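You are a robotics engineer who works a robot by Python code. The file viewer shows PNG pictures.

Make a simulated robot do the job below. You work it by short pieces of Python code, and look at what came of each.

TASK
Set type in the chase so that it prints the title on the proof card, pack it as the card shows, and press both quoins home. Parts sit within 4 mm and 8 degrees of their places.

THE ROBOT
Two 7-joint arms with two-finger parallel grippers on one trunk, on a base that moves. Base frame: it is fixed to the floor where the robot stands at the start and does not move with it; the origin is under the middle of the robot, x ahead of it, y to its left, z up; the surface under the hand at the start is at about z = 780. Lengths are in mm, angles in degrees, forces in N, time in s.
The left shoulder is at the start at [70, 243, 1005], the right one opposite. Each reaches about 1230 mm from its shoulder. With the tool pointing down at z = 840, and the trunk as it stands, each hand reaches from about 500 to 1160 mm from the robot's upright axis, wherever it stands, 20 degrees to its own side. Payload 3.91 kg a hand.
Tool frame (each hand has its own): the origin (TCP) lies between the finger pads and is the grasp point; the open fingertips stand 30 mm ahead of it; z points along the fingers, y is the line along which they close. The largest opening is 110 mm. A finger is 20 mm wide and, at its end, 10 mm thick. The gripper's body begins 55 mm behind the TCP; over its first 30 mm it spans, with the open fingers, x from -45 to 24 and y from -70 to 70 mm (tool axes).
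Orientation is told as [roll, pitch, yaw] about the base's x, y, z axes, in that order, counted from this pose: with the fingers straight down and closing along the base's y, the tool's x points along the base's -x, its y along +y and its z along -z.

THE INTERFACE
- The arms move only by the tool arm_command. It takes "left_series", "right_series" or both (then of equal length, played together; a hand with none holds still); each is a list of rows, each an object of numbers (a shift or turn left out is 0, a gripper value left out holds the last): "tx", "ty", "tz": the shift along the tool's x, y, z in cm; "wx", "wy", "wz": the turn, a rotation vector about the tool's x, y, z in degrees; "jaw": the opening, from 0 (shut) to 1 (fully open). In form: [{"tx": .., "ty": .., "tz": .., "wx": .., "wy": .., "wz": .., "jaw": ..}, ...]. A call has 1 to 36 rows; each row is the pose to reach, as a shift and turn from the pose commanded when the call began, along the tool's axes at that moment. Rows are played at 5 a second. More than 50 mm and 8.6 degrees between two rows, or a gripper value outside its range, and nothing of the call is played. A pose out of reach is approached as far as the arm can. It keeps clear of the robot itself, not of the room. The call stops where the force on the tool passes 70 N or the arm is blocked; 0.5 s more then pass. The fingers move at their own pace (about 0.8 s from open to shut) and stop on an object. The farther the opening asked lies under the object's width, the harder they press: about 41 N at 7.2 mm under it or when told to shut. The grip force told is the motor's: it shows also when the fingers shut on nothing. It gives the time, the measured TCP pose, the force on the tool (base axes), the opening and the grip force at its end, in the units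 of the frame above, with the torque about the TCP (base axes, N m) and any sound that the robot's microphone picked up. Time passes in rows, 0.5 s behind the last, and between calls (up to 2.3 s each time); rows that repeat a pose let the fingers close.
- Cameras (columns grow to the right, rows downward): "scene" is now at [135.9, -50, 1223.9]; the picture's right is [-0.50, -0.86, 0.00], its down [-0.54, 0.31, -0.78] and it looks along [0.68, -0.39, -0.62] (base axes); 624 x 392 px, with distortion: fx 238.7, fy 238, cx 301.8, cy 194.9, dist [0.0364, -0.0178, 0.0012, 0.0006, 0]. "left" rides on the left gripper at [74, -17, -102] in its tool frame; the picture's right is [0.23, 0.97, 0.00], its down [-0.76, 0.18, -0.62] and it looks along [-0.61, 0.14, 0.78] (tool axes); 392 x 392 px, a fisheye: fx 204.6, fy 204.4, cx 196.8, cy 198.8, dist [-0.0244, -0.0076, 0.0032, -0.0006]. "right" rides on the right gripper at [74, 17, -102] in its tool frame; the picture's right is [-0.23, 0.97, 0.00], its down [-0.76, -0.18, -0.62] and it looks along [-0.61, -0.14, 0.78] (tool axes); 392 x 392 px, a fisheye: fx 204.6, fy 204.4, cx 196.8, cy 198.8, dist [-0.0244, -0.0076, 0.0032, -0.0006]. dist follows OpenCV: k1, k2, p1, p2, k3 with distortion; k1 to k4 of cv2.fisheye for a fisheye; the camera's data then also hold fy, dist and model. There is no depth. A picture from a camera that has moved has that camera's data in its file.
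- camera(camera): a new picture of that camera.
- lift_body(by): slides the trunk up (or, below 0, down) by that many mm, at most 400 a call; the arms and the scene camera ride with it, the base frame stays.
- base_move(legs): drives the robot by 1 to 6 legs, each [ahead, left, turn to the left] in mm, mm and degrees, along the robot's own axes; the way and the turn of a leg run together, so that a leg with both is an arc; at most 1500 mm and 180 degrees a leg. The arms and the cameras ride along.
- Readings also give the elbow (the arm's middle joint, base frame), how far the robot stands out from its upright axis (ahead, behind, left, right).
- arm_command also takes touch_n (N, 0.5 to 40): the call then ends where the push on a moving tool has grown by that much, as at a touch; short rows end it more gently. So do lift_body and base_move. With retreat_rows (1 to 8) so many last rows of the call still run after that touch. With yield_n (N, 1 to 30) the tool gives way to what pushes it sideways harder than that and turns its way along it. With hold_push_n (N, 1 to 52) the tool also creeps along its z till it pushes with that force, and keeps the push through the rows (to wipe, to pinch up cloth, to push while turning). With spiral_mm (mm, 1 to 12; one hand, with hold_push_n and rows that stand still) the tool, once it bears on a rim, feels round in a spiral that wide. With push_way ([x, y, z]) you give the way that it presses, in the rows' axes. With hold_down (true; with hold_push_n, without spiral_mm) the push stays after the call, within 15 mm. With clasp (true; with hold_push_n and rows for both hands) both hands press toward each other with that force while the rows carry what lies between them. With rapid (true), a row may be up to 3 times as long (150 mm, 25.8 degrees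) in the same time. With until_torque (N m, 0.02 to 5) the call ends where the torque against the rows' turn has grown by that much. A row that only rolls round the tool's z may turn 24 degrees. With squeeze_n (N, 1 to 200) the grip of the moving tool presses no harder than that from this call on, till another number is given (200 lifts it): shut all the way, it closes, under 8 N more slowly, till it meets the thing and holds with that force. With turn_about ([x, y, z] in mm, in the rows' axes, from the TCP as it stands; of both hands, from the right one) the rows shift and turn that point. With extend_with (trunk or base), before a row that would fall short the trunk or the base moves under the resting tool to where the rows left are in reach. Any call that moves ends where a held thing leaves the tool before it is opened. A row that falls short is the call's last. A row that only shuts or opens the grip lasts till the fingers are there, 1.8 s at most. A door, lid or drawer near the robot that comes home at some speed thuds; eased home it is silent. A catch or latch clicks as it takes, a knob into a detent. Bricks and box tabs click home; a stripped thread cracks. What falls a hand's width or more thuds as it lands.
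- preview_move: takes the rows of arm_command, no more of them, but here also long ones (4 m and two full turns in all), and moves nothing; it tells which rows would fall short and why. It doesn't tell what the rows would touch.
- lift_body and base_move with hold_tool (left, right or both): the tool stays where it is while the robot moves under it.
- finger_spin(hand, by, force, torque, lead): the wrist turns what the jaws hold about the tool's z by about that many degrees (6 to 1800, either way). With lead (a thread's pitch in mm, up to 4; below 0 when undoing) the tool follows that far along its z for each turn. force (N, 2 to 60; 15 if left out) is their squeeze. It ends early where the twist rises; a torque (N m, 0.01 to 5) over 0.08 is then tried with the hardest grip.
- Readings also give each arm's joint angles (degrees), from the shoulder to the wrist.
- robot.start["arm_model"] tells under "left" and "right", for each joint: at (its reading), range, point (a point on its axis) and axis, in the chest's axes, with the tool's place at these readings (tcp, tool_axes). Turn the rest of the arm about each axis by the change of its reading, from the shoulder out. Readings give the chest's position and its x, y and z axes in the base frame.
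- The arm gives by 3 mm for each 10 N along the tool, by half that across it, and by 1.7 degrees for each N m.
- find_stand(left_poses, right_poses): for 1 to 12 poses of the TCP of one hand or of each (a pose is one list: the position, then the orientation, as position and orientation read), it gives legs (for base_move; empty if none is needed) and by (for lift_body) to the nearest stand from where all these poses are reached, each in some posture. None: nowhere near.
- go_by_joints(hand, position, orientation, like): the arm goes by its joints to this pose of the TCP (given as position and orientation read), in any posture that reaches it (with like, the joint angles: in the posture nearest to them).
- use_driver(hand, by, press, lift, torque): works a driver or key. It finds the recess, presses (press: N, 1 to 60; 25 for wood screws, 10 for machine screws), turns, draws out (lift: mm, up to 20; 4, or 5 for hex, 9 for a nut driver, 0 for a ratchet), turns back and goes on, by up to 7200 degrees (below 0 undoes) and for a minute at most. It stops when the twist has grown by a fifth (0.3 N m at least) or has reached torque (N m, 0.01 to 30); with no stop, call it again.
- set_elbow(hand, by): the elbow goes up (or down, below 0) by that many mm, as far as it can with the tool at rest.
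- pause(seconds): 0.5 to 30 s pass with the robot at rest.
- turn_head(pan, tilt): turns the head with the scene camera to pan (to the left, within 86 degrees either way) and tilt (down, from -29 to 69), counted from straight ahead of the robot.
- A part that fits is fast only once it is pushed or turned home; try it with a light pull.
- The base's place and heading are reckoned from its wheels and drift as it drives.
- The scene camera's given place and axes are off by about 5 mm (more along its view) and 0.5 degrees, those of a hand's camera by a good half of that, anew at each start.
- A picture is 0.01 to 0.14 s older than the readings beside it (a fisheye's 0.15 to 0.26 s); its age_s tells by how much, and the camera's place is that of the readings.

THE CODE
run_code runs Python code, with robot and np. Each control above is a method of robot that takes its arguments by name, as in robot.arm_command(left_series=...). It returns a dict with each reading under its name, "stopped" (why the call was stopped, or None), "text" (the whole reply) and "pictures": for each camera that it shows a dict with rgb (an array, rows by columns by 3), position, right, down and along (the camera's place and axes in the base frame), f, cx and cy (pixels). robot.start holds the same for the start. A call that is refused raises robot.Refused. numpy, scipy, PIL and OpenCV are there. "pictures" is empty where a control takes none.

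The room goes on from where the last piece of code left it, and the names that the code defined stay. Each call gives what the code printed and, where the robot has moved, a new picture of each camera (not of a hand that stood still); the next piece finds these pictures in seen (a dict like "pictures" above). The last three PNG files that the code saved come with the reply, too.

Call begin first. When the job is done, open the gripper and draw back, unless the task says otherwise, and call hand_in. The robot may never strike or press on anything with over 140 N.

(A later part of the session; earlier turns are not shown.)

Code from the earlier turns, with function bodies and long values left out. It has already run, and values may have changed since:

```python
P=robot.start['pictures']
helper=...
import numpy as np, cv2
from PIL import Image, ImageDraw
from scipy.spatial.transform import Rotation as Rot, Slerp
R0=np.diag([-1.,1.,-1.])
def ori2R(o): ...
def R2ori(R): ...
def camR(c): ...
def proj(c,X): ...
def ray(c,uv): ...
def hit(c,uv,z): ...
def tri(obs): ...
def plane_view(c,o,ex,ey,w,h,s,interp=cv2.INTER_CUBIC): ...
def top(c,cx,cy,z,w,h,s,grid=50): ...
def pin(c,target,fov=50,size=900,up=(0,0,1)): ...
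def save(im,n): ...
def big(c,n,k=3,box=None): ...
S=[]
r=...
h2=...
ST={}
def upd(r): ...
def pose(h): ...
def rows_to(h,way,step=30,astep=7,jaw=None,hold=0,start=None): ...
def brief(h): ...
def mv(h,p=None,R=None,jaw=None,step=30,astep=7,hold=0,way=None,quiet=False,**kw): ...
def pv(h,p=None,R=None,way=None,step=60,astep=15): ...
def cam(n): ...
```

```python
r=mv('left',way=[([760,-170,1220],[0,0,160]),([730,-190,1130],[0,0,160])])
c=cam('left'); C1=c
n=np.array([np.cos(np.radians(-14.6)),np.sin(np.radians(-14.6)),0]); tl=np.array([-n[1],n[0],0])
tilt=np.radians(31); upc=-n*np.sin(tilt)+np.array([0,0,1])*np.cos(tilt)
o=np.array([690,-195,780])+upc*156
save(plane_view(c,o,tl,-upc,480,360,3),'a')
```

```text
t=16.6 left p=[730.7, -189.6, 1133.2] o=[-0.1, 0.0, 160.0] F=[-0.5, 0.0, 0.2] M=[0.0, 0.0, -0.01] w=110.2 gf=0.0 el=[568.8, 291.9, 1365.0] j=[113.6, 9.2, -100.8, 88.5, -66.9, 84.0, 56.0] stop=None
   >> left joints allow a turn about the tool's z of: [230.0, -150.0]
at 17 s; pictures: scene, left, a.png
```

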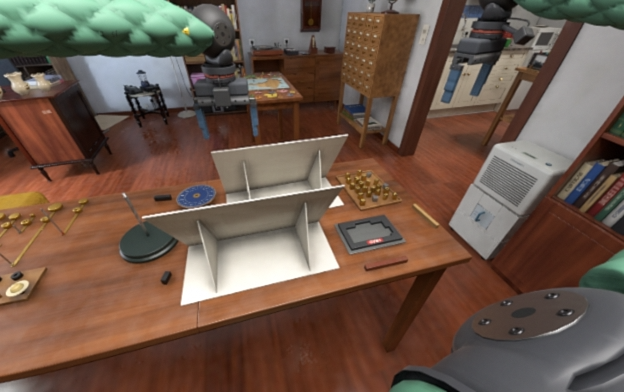

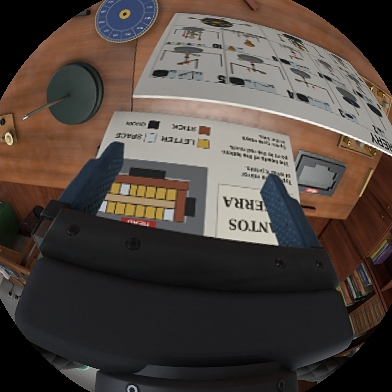

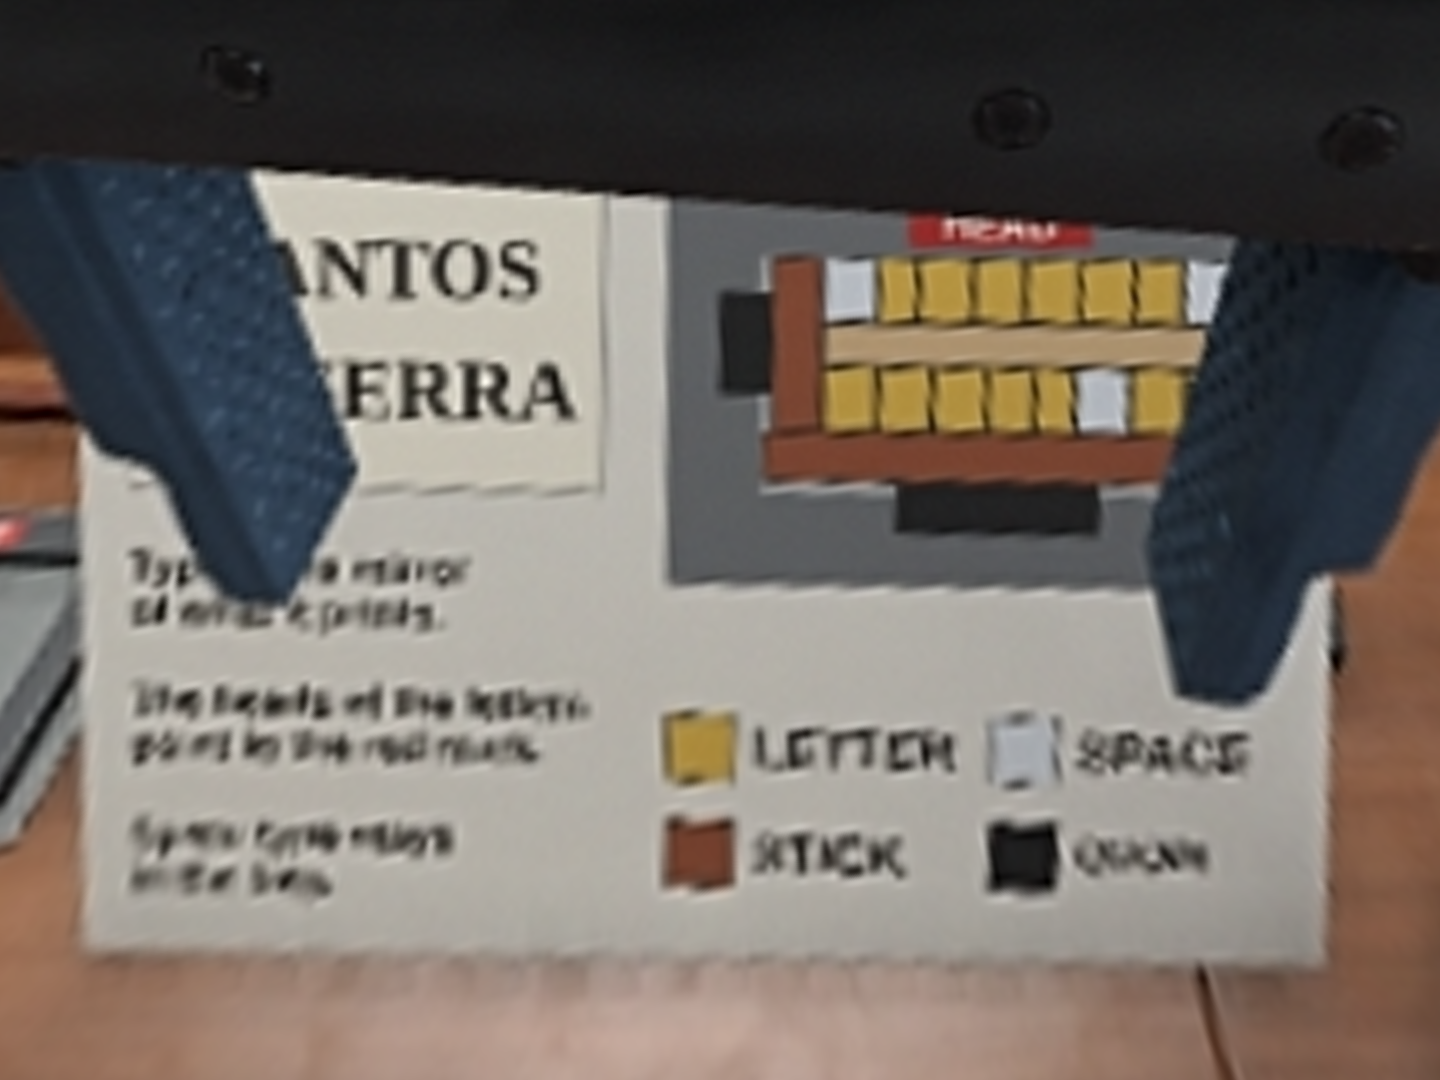

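```python
CAMOFF={'left':np.array([74,-17,-102.]),'right':np.array([74,17,-102.])}
def tilted(yaw,a):
    R=ori2R([0,0,yaw]); return R@Rot.from_euler('y',-a,degrees=True).as_matrix()
R=tilted(158,28); print(R[:,2])
b0=np.array([690,-195,780.])
cp=b0+n*100+np.array([0,0,370])+tl*0
p=cp-R@CAMOFF['left']; print(p, p+30*R[:,2])
r=mv('left',p,R)
c=cam('left'); C2=c
save(plane_view(c,o,tl,-upc,480,360,3),'a')
```

```text
[-0.43528645  0.17586714 -0.88294759]
[ 675.42293505 -193.55452153 1094.68024117] [ 662.36434145 -188.27850724 1068.19181339]
t=18.1 left p=[672.4, -193.3, 1093.4] o=[0.0, -27.8, 157.9] F=[-0.4, 0.1, 0.4] M=[0.0, 0.0, 0.0] w=110.2 gf=0.1 el=[588.5, 254.1, 1312.1] j=[107.6, 5.2, -100.2, 83.8, -49.5, 99.6, 54.5] stop=None
   >> left joints allow a turn about the tool's z of: [230.0, -150.0]
at 18 s; pictures: scene, left, a.png
```

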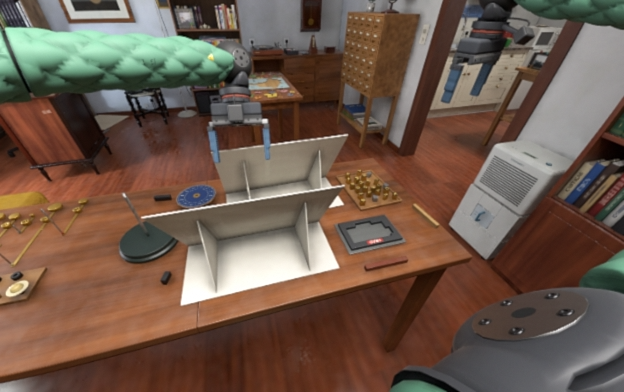

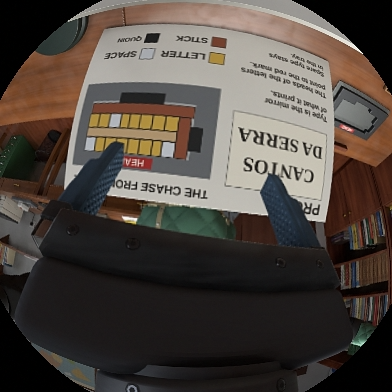

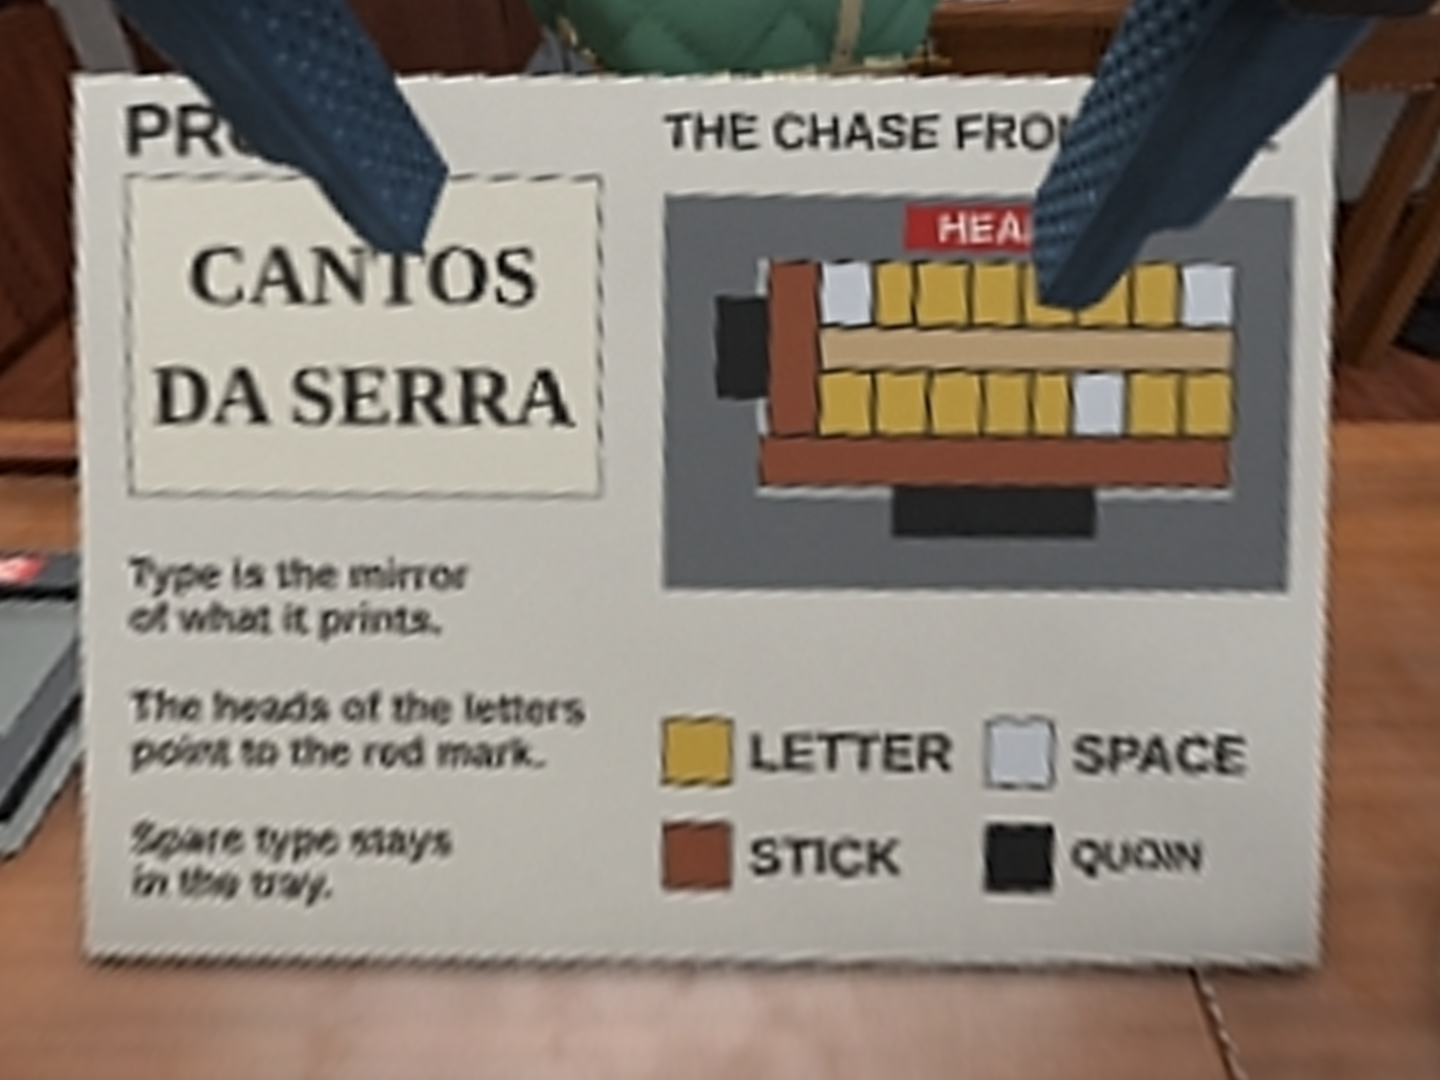

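```python
R=tilted(154,33)
cp=b0+n*55+np.array([0,0,355])+tl*85
p=cp-R@CAMOFF['left']; print(p, p+30*R[:,2], (p+30*R[:,2]-b0)@n)
r=mv('left',p,R)
c=cam('left'); C3=c
o2=o+tl*86+upc*50
save(plane_view(c,o2,tl,-upc,240,160,6),'a')
```

```text
[ 651.4861051   -90.32909767 1089.75889066] [ 636.80055544  -83.16647652 1064.59877362] -79.67139486179491
t=19.5 left p=[651.8, -92.9, 1089.2] o=[0.1, -33.0, 154.2] F=[-0.1, -0.4, 0.8] M=[0.0, 0.0, -0.01] w=110.2 gf=0.0 el=[582.6, 340.2, 1307.9] j=[107.5, 14.3, -101.4, 92.9, -48.2, 103.3, 51.4] stop=None
   >> left joints allow a turn about the tool's z of: [230.0, -150.0]
at 19 s; pictures: scene, left, a.png
```

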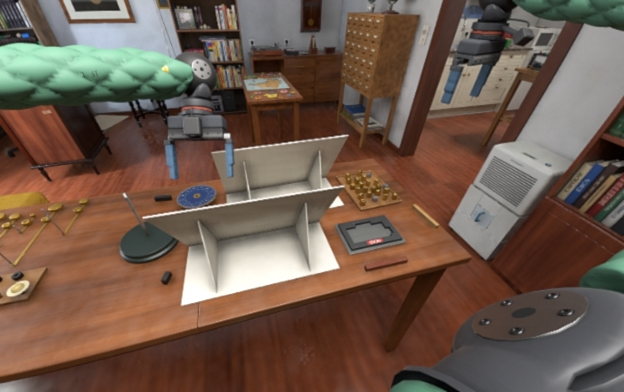

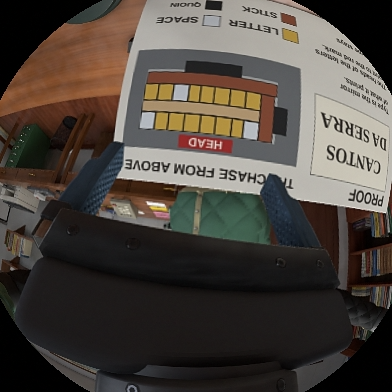

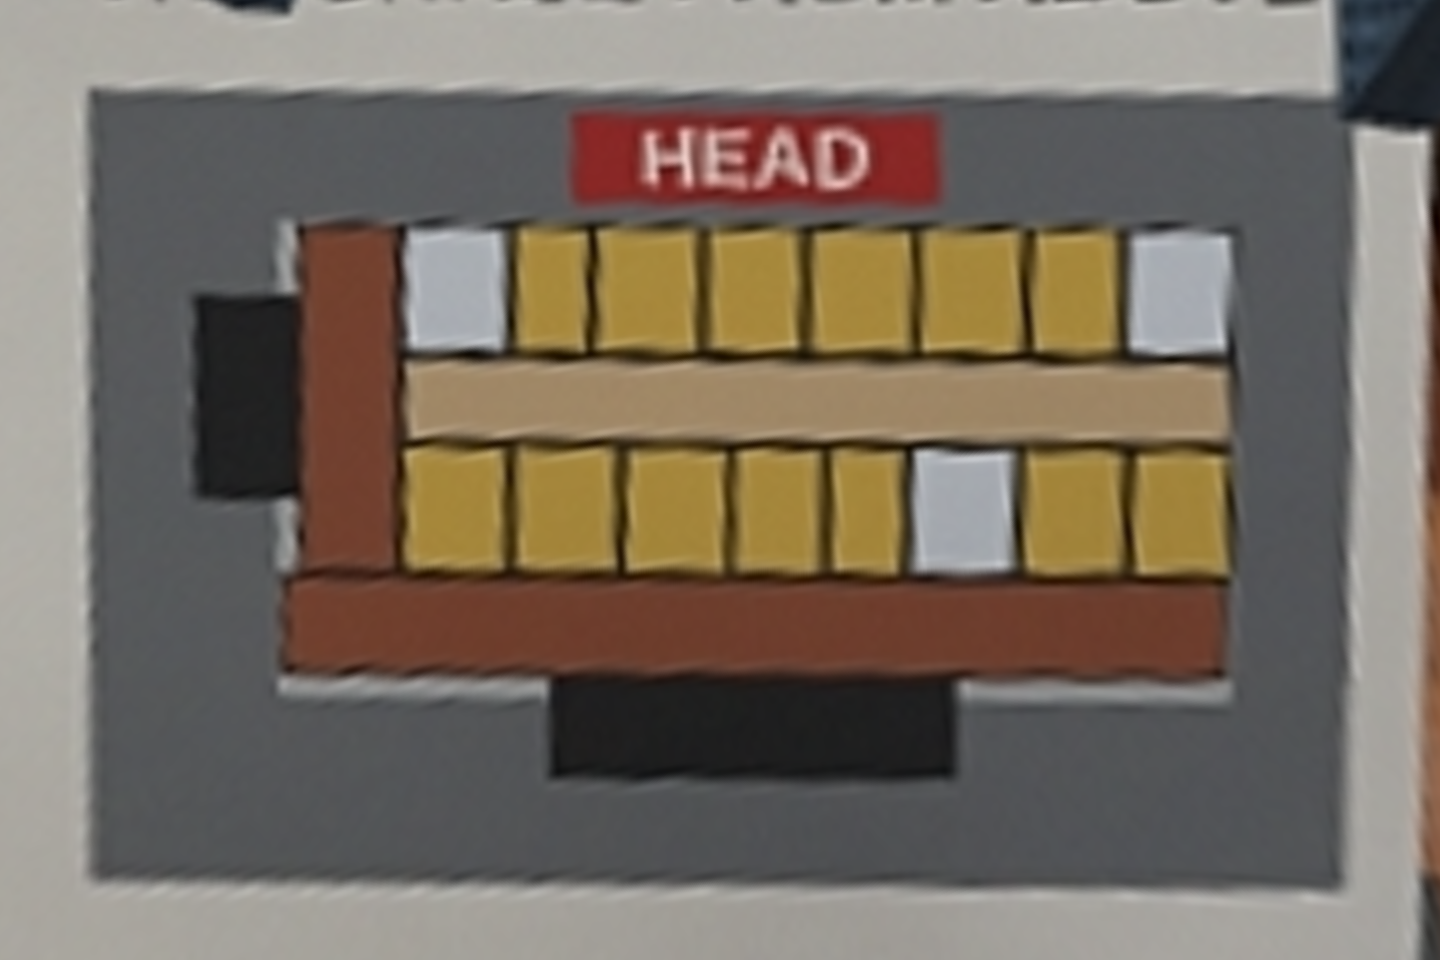

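```python
r=mv('left',way=[([720,-90,1200],[0,0,150]),([800,-50,1250],[0,0,0])])
CL=cam('left')
r=mv('right',way=[([520,-680,1050],[0,0,-14.6]),([500,-600,930],[0,0,-14.6])])
c=cam('right'); A1=c
big(c,'a',3)
save(top(CL,950,-150,790,600,300,2.4),'b')
```

```text
t=25.2 left p=[801.5, -47.5, 1251.4] o=[-0.1, 0.2, -0.5] F=[-0.2, -0.4, 0.0] M=[0.01, 0.02, -0.01] w=110.2 gf=0.1 el=[565.5, 389.5, 1322.0] j=[108.1, 19.6, -84.2, 83.3, -74.2, 103.0, -114.1] stop=None
   >> left joints allow a turn about the tool's z of: [60.0, -310.0]
t=28.5 right p=[498.5, -599.2, 933.5] o=[-0.1, 0.0, -14.5] F=[-0.1, 0.1, 0.8] M=[0.0, 0.0, 0.01] w=109.8 gf=0.1 el=[51.4, -762.2, 1300.8] j=[19.7, 107.7, -34.2, 125.0, 95.9, -69.4, 40.3] stop=None
   >> right joints allow a turn about the tool's z of: [130.0, -210.0]
at 28 s; pictures: scene, right, left, a.png, b.png
```

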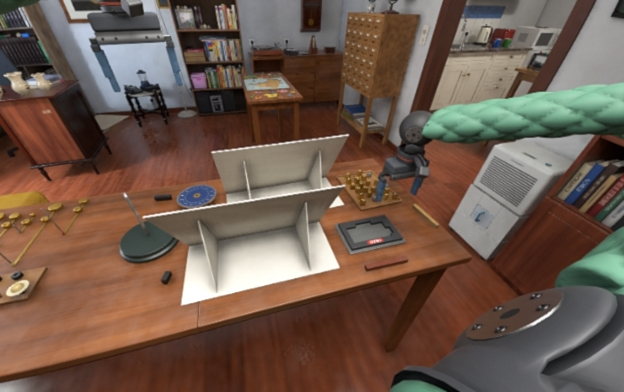

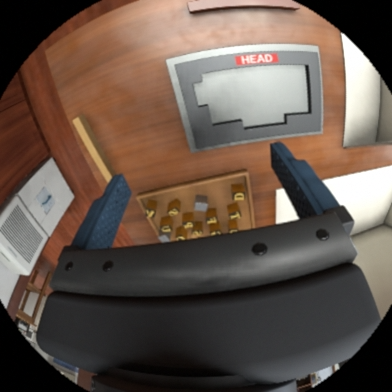

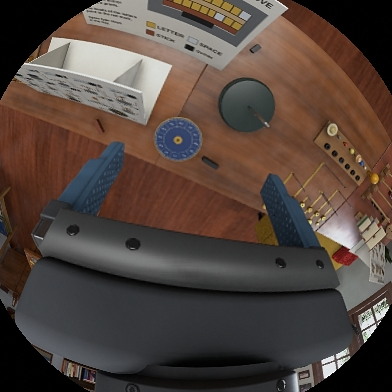

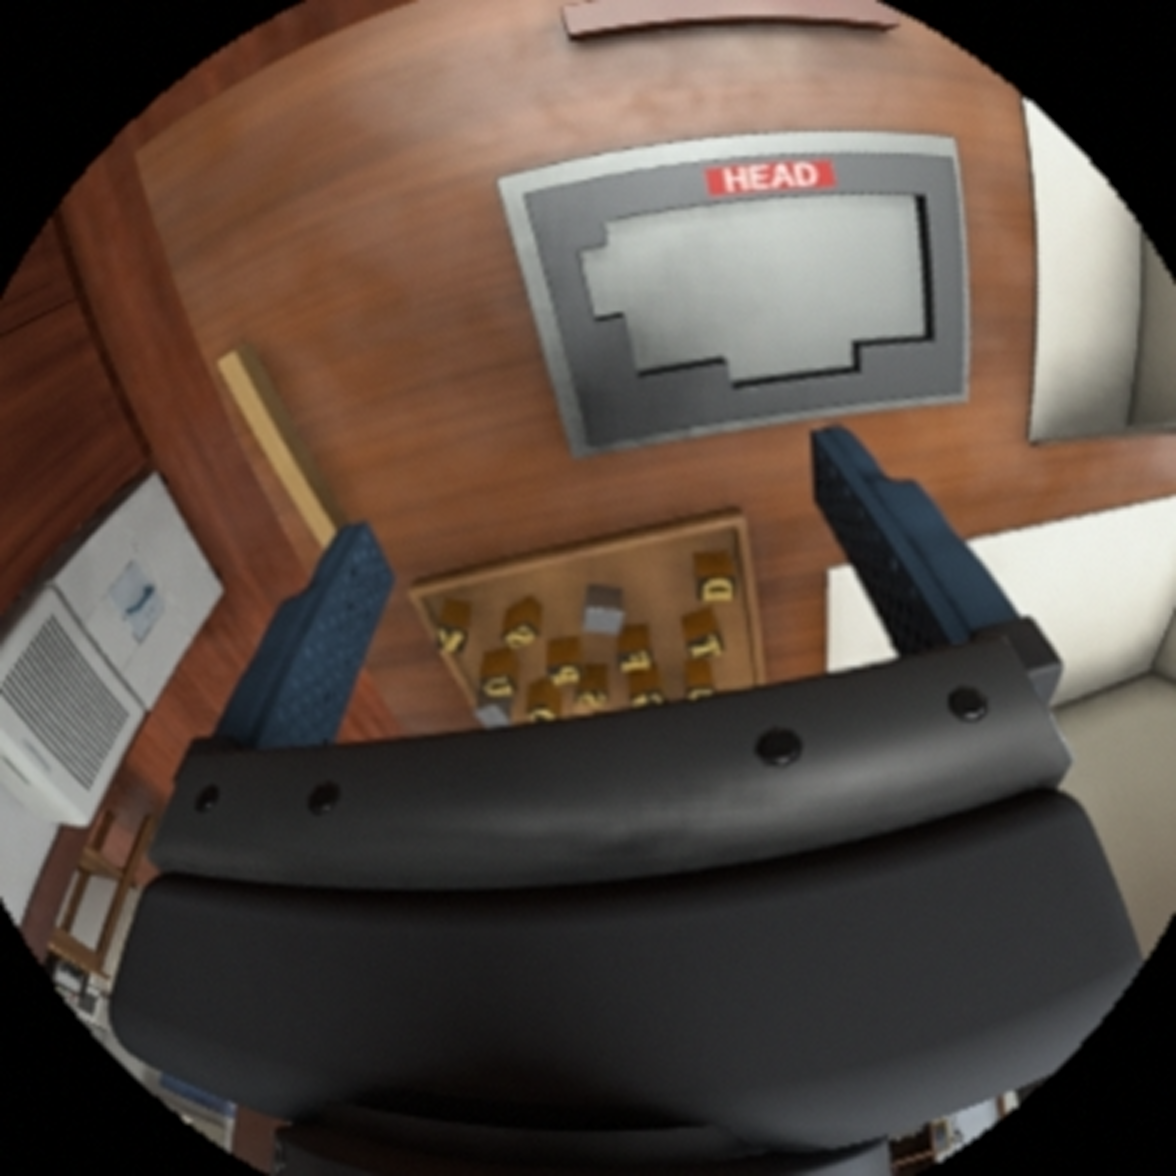

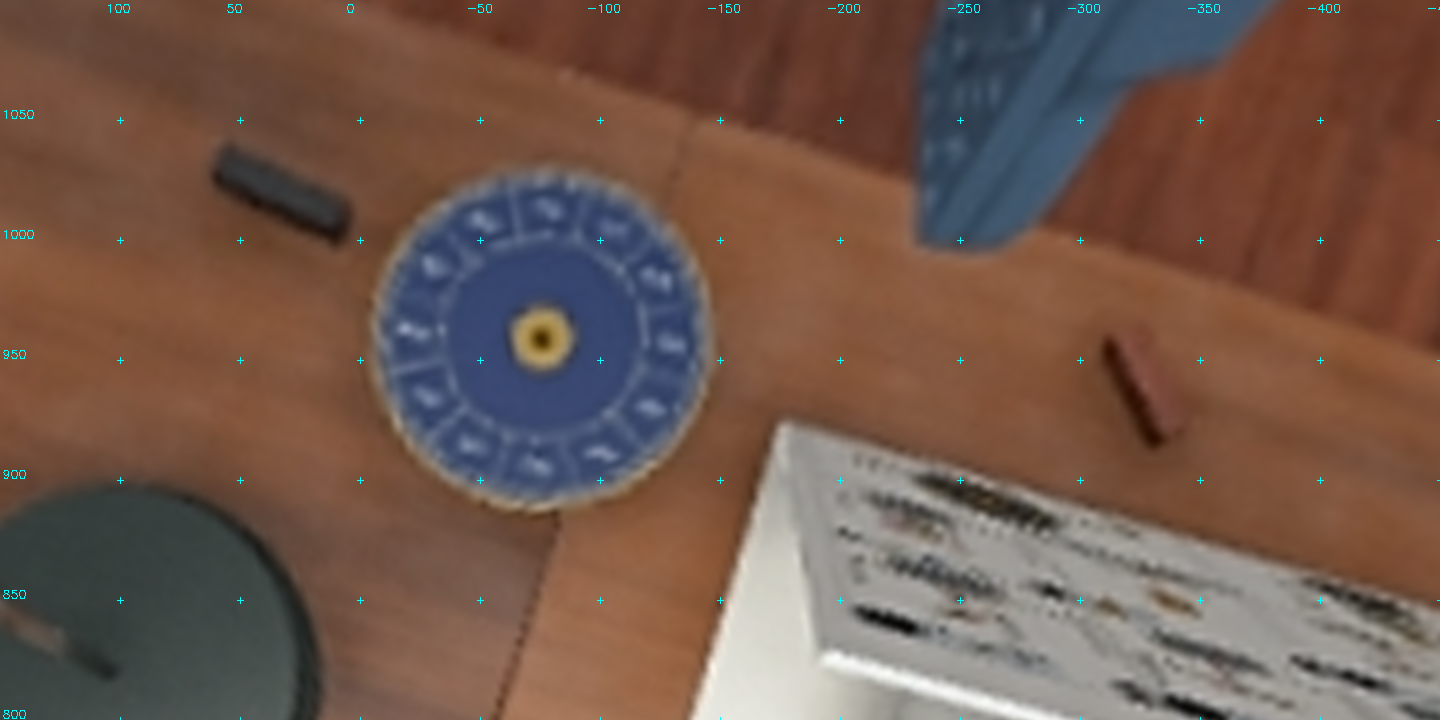

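```python
h3=r'''
TA=-14.6
def setT(a):
    global TA,n,tl,EX,EY,RT
    TA=a; n=np.array([np.cos(np.radians(a)),np.sin(np.radians(a)),0]); tl=np.array([-n[1],n[0],0])
    EX=tl; EY=-n; RT=np.stack([EX,EY,[0,0,1.]],1)
setT(TA)
def T2B(q): return np.asarray(q,float)@RT.T
def B2T(p): return np.asarray(p,float)@RT
def tv(c,X,Y,z,w,h,s,grid=10,lab=20):
    im=plane_view(c,T2B([X,Y,z]),EX,-EY,w,h,s).copy(); H,W=im.shape[:2]
    if grid:
        xs=np.arange(np.ceil((X-w/2)/grid)*grid,X+w/2,grid); ys=np.arange(np.ceil((Y-h/2)/grid)*grid,Y+h/2,grid)
        for y in ys:
            v=int(round(H/2-(y-Y)*s))
            if y%lab==0: cv2.putText(im,str(int(y)),(2,v+4),0,0.4,(0,255,255),1)
            for x in xs:
                u=int(round(W/2+(x-X)*s)); cv2.circle(im,(u,v),1,(0,255,255),-1)
        for x in xs:
            if x%lab==0: cv2.putText(im,str(int(x)),(int(round(W/2+(x-X)*s))-16,12),0,0.4,(0,255,255),1)
    return im
def shot(h='right'):
    r=robot.camera(camera=h); c=dict(r['pictures'][h]); c['tp'],c['tR']=pose(h); c['w']=ST[h+'_grip_width']; return c
'''
open('h3.py','w').write(h3); exec(h3)
print(robot.camera(camera='right')['text'])
print(B2T([690,-675,800]),B2T([495,-505,800]))
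V=[]
A1['tp'],A1['tR']=pose('right'); V.append(A1)
mv('right',[560,-640,960],[0,0,-14.6],quiet=True)
mv('right',T2B([-490,-860,900]),[0,0,-14.6],hold=2); c=shot(); V.append(c)
big(c,'a',3); save(tv(c,-480,-835,808,220,260,4.5),'b')
```

```text
taken
[-479.27583289 -837.86614445  800.        ] [-363.91879876 -606.3110653   800.        ]
t=31.5 right p=[707.4, -691.5, 902.5] o=[0.0, -0.2, -14.8] F=[1.3, 0.0, 0.4] M=[-0.04, -0.01, 0.01] w=109.8 gf=0.1 el=[211.4, -741.4, 1001.1] j=[33.1, 69.3, -22.2, 92.9, 72.7, -102.4, 25.5] stop=None
   >> right joints allow a turn about the tool's z of: [150.0, -190.0]
at 31 s; pictures: scene, right, a.png, b.png
```

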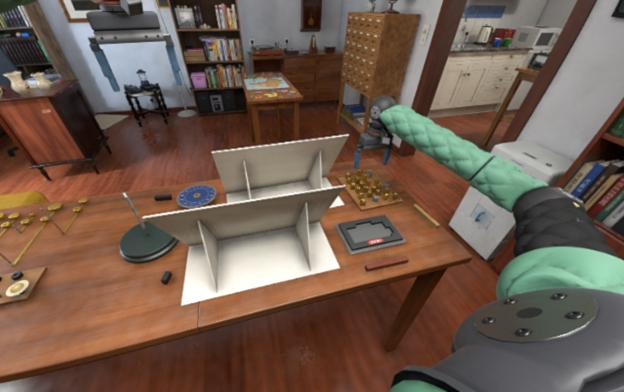

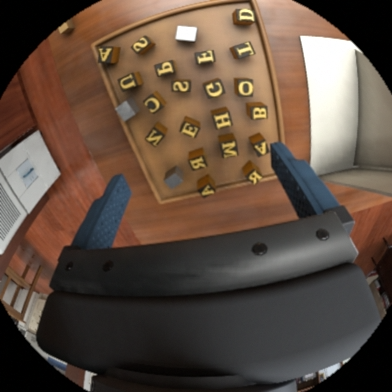

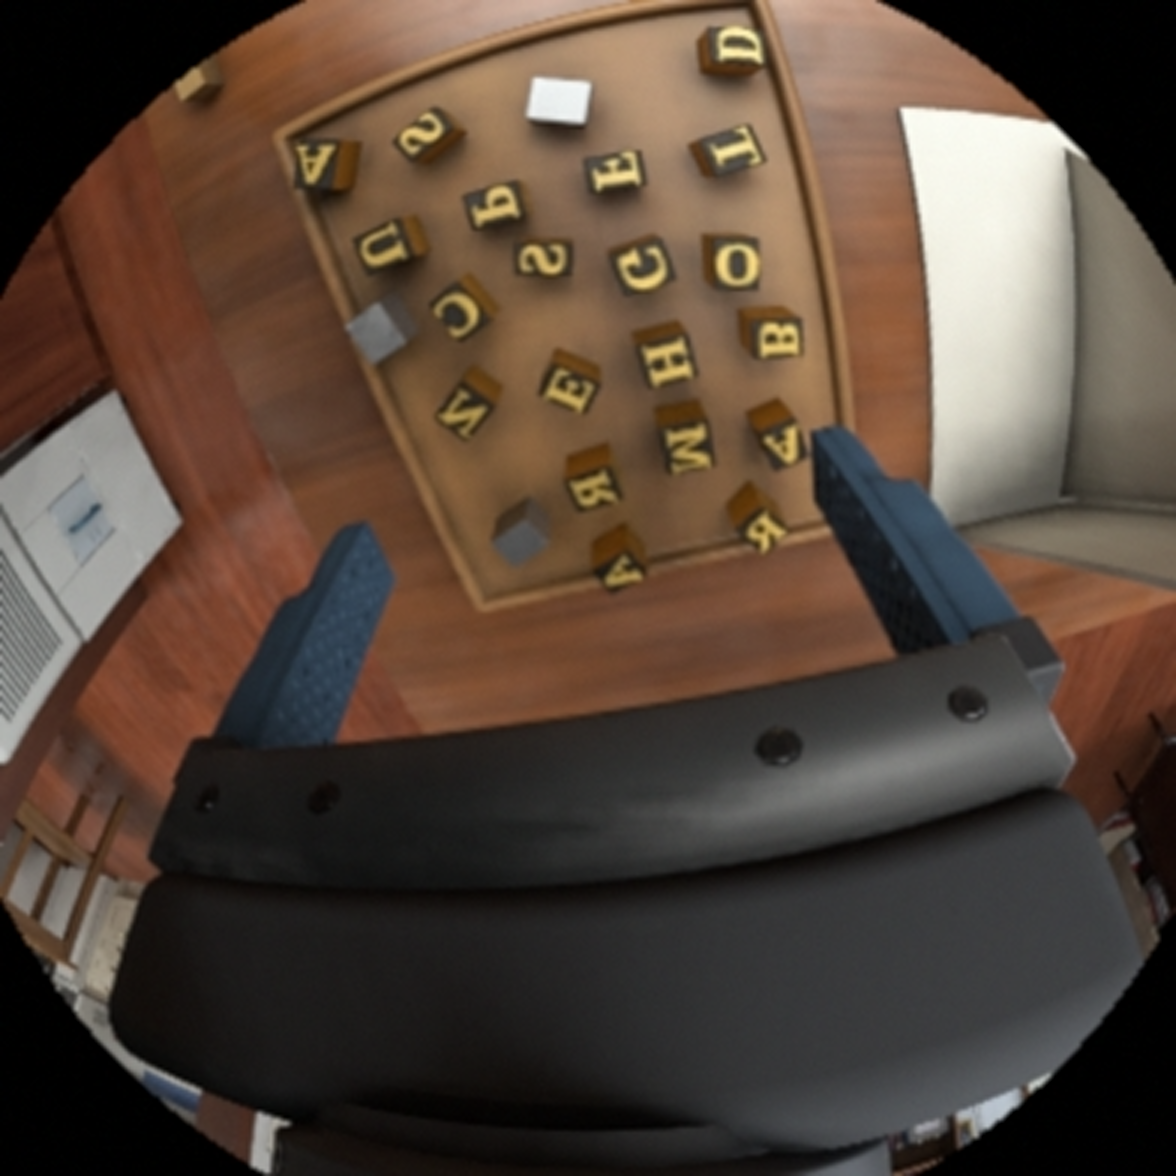

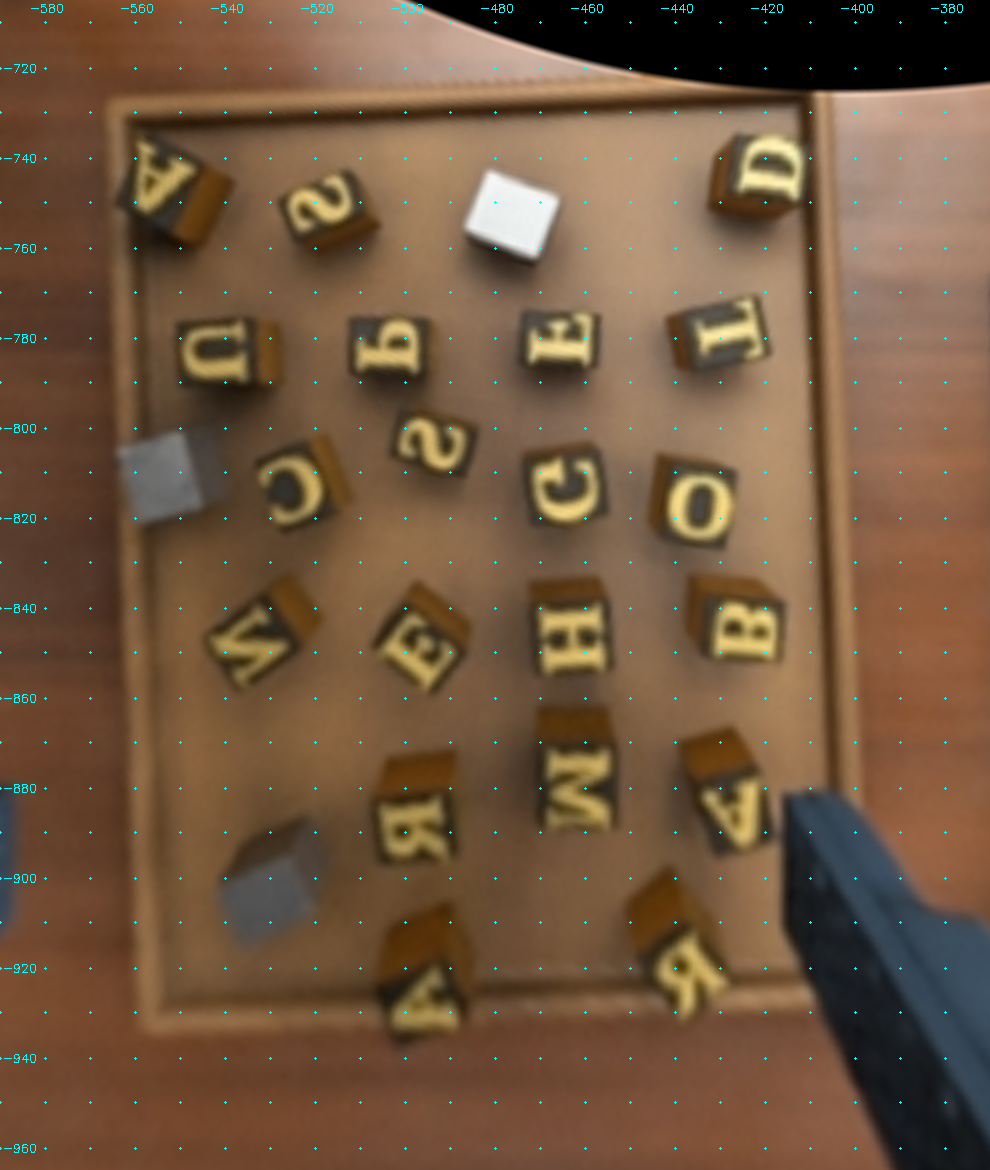

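```python
def Y(psi): return ori2R([0,0,psi+TA])
def mt(q,psi=None,h='right',**kw):
    return mv(h,T2B(q),None if psi is None else Y(psi),**kw)
for q,psi in [([-490,-800,880],0),([-490,-900,880],0),([-490,-850,885],45),([-480,-850,885],90),([-480,-780,885],90),([-480,-830,885],135),([-500,-790,900],170)]:
    mt(q,psi,hold=2,quiet=True); V.append(shot()); print(ST['right_position'],ST['right_orientation'],ST['right_elbow'],ST['right_joint angles'],ST['chest position'])
ims=[tv(c,-480,-830,812,190,230,2.5,grid=0) for c in V[1:9]]
save(np.vstack([np.hstack(ims[:4]),np.hstack(ims[4:])]),'a')
```

```text
[648.9, -677.0, 879.4] [0.0, -0.2, -14.9] [150.7, -768.8, 1043.1] [20.5, 77.1, -18.4, 101.3, 78.3, -94.3, 29.9] [10.4, -5.2, 1154.2]
[748.4, -701.0, 876.8] [0.2, 0.4, -14.4] [245.7, -721.8, 978.0] [37.6, 64.1, -24.9, 85.8, 68.1, -103.0, 21.3] [10.8, -4.8, 1153.2]
[701.3, -687.9, 885.4] [0.1, 0.3, 30.5] [199.6, -750.9, 1015.2] [32.9, 71.3, -25.8, 93.8, 74.5, -99.1, -18.7] [10.6, -5.0, 1153.2]
[700.2, -678.3, 885.3] [-0.2, 0.1, 75.1] [200.5, -751.6, 1022.3] [34.4, 72.3, -28.6, 94.9, 75.5, -97.6, -62.0] [10.5, -5.0, 1153.2]
[632.8, -662.4, 885.6] [0.0, 0.1, 75.6] [139.2, -775.7, 1084.5] [24.9, 82.2, -26.7, 104.5, 82.3, -89.8, -57.7] [10.3, -4.7, 1153.8]
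[683.0, -673.3, 884.7] [-0.3, 0.0, 120.4] [181.5, -757.9, 1040.2] [32.6, 75.0, -29.0, 97.5, 77.7, -95.3, -106.0] [10.5, -4.5, 1153.8]
[637.9, -683.8, 900.7] [-0.1, -0.2, 155.4] [140.4, -778.4, 1093.5] [28.3, 82.9, -28.9, 102.1, 83.7, -90.5, -140.0] [10.4, -4.7, 1153.8]
at 43 s; pictures: scene, right, a.png
```

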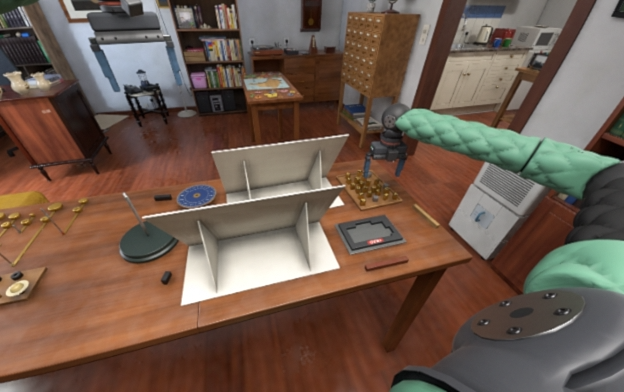

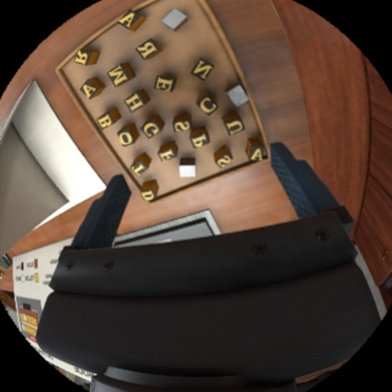

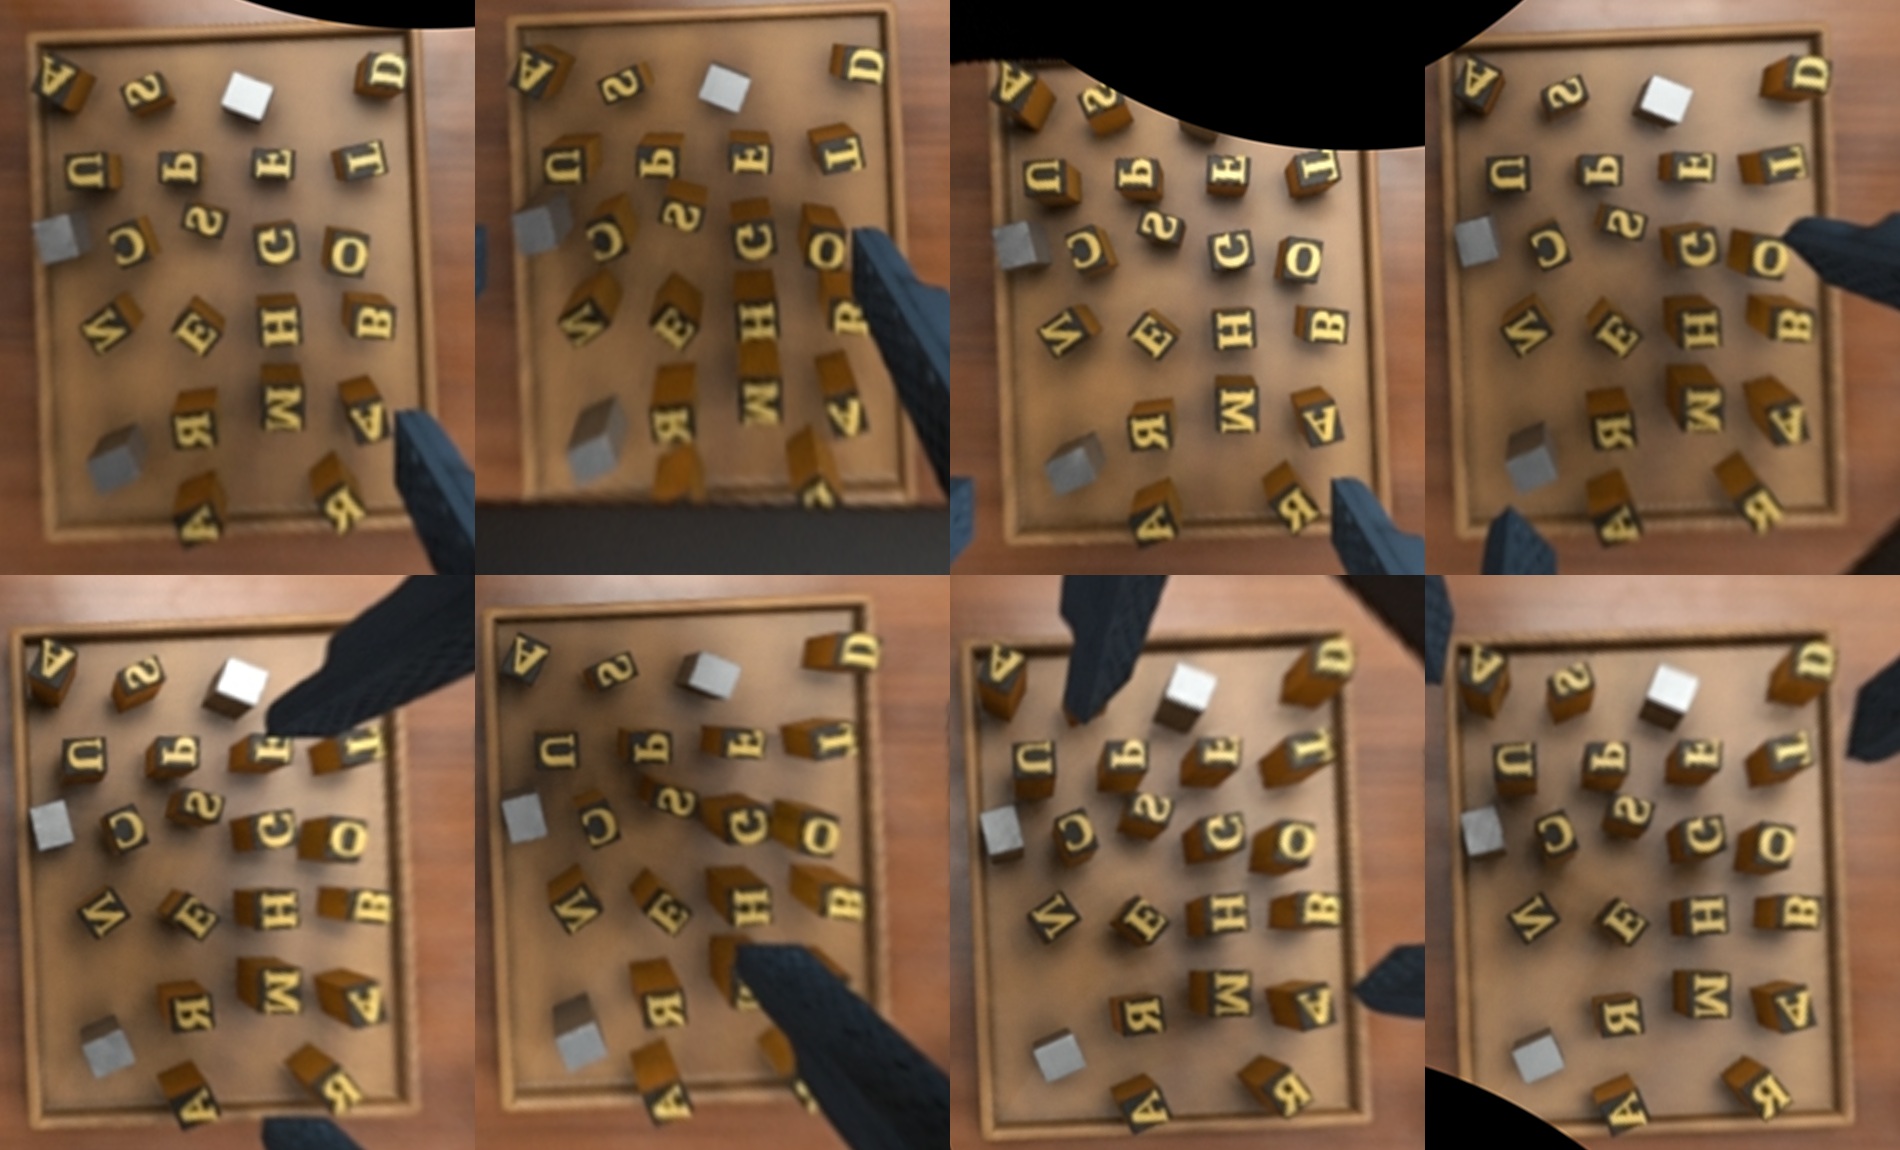

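```python
from scipy.optimize import least_squares
# initial glyph centres from view 1 (T frame, z=812)
px={'A1':(62,80),'S1':(145,93),'D':(387,71),'U':(88,172),'P':(180,168),'F':(274,163),'T':(364,160),'C':(128,246),'S2':(204,220),'G':(277,245),'O':(349,256),'N':(104,331),'E':(196,333),'H':(279,327),'B':(374,322),'R1':(194,431),'M':(284,411),'A2':(365,420),'A3':(196,526),'R2':(343,512)}
L0={k:np.array([-480+(u-237.5)/2.5,-830-(v-287.5)/2.5]) for k,(u,v) in px.items()}
def yel(im):
    im=im.astype(np.float32); return np.clip((im[...,1]-110)/80,0,1)*np.clip((im[...,0]-im[...,2]-20)/30,0,1)
def patch(c,q,z,w,s=5): return plane_view(c,T2B([q[0],q[1],z]),EX,-EY,w,w,s)
def match(tpl,img,s=5):
    m=cv2.matchTemplate(img,tpl,cv2.TM_CCOEFF_NORMED); i,j=np.unravel_index(m.argmax(),m.shape)
    if i in(0,m.shape[0]-1) or j in(0,m.shape[1]-1): return None,0
    dj=0.5*(m[i,j-1]-m[i,j+1])/(m[i,j-1]-2*m[i,j]+m[i,j+1]); di=0.5*(m[i-1,j]-m[i+1,j])/(m[i-1,j]-2*m[i,j]+m[i+1,j])
    return np.array([(j+dj-(m.shape[1]-1)/2)/s,-(i+di-(m.shape[0]-1)/2)/s]),m.max()
TP={k:yel(patch(V[1],q,812,18)) for k,q in L0.items()}
obs=[]
for vi in range(1,9):
    for k,q in L0.items():
        d,sc=match(TP[k],yel(patch(V[vi],q,812,32)))
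        if sc>0.8: obs.append((vi,k,proj(V[vi],T2B([*(q+d),812]))))
print(len(obs))
def corr(c,m,e=np.zeros(6)):
    c=dict(c); Rc=camR(c)
    pos=c['position']+Rc@m[:3]; Rc=Rc@Rot.from_rotvec(np.radians(m[3:6])).as_matrix()
    Re=Rot.from_rotvec(np.radians(e[3:])).as_matrix(); tp=c['tp']
    pos=tp+Re@(pos-tp)+e[:3]; Rc=Re@Rc
    c['position']=pos; c['right'],c['down'],c['along']=Rc.T; return c
keys=list(L0)
def unpack(x): return x[:6],x[6],x[7:47].reshape(20,2),x[47:].reshape(-1,6)
def res(x):
    m,z,L,E=unpack(x); out=[]
    for vi in range(1,9):
        c=corr(V[vi],m,E[vi-1]); oo=[o for o in obs if o[0]==vi]
        X=T2B(np.array([[*L[keys.index(o[1])],z] for o in oo]))
        out.append(((proj(c,X)-np.array([o[2] for o in oo]))/0.25).ravel())
    out+= [m[:3]/3,m[3:]/0.35,(E[:,:3]/0.4).ravel(),(E[:,3:]/0.1).ravel()]
    return np.concatenate(out)
x0=np.r_[np.zeros(6),812,np.array([L0[k] for k in keys]).ravel(),np.zeros(48)]
s=least_squares(res,x0,loss='soft_l1'); m,z,L,E=unpack(s.x)
np.set_printoptions(precision=2,suppress=True,linewidth=150)
print(m,z); print(E); print('rms px',0.25*np.sqrt(np.mean(s.fun[:2*len(obs)]**2)))
print('sd',np.sqrt(np.diag(np.linalg.inv(s.jac.T@s.jac)))[:9])
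print([np.r_[(c['position']-c['tp'])@c['tR']] for c in V[1:4]])
```

```text
149
[ 1.66  0.73  0.93  0.    0.   -0.21] 807.0094300886876
[[ 0.32  1.02 -0.3   0.06  0.03 -0.07]
 [ 0.17 -0.09 -0.54 -0.01 -0.02 -0.07]
 [-0.59 -0.52  1.35 -0.02  0.1   0.06]
 [ 0.14  0.39  0.1   0.03 -0.03  0.17]
 [-0.1  -0.97 -0.2   0.   -0.01  0.02]
 [-0.27 -0.09 -0.41 -0.    0.03  0.01]
 [ 1.06  0.2   0.22  0.05 -0.01 -0.21]
 [-0.34  0.03  0.78  0.02  0.    0.06]]
rms px 0.059923379081335916
sd [0.46 2.01 2.51 0.08 0.18 0.22 3.37 0.52 0.59]
[array([  73.91,   16.47, -102.66]), array([  74.61,   16.89, -101.76]), array([  74.57,   17.83, -100.42])]
at 43 s; pictures: none, as the robot has not moved
```

```python
W=[]
for q,psi in [([-450,-700,890],90),([-380,-610,870],90),([-340,-600,850],90),([-380,-580,850],90),([-380,-600,870],130),([-380,-590,870],165),([-380,-620,870],45),([-380,-640,860],0)]:
    mt(q,psi,hold=2,quiet=True); W.append(shot()); print(ST['right_position'],ST['right_orientation'],ST['right_elbow'],ST['right_joint angles'],np.r_[(W[-1]['position']-W[-1]['tp'])@W[-1]['tR']])
ims=[tv(corr(c,m),-365,-605,792,230,160,2.5,grid=0) for c in W+[A1]]
save(np.vstack([np.hstack(ims[:3]),np.hstack(ims[3:6]),np.hstack(ims[6:9])]),'a')
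```

```text
[563.6, -612.4, 888.4] [-0.1, 0.3, 75.5] [95.3, -783.8, 1178.6] [21.4, 93.2, -31.5, 116.6, 87.4, -79.4, -49.9] [  73.02   16.51 -101.05]
[496.9, -524.7, 869.6] [0.0, -0.2, 75.4] [82.4, -784.9, 1206.2] [19.3, 97.0, -34.9, 129.8, 84.9, -73.6, -38.1] [  73.92   20.13 -100.46]
[493.2, -478.5, 851.4] [0.0, -0.3, 75.5] [105.5, -783.0, 1151.5] [18.9, 90.4, -33.4, 132.6, 80.1, -78.7, -32.1] [  73.09   17.11 -102.38]
[466.5, -512.8, 851.9] [-0.1, 0.3, 75.5] [75.2, -780.6, 1222.7] [19.3, 99.2, -38.9, 133.4, 82.1, -70.0, -35.1] [  72.71   17.72 -101.15]
[483.8, -517.7, 865.8] [0.2, 0.1, 115.0] [79.9, -781.0, 1215.5] [19.4, 98.1, -35.9, 131.6, 84.4, -72.6, -76.4] [  72.69   17.84 -102.81]
[475.4, -515.9, 873.4] [-0.2, 0.0, 150.7] [76.5, -778.5, 1231.1] [19.0, 99.9, -35.9, 132.6, 85.4, -71.1, -112.0] [  72.64   16.91 -101.36]
[504.4, -524.7, 868.8] [0.2, -0.1, 30.2] [88.5, -783.0, 1191.7] [19.6, 95.4, -34.1, 128.9, 84.5, -75.3, 6.9] [  73.64   16.47 -101.07]
[523.1, -528.1, 860.3] [-0.1, 0.1, -14.8] [100.2, -785.5, 1160.9] [19.8, 91.8, -33.0, 126.5, 82.9, -78.4, 51.1] [  73.73   16.7  -100.3 ]
at 60 s; pictures: scene, right, a.png
```

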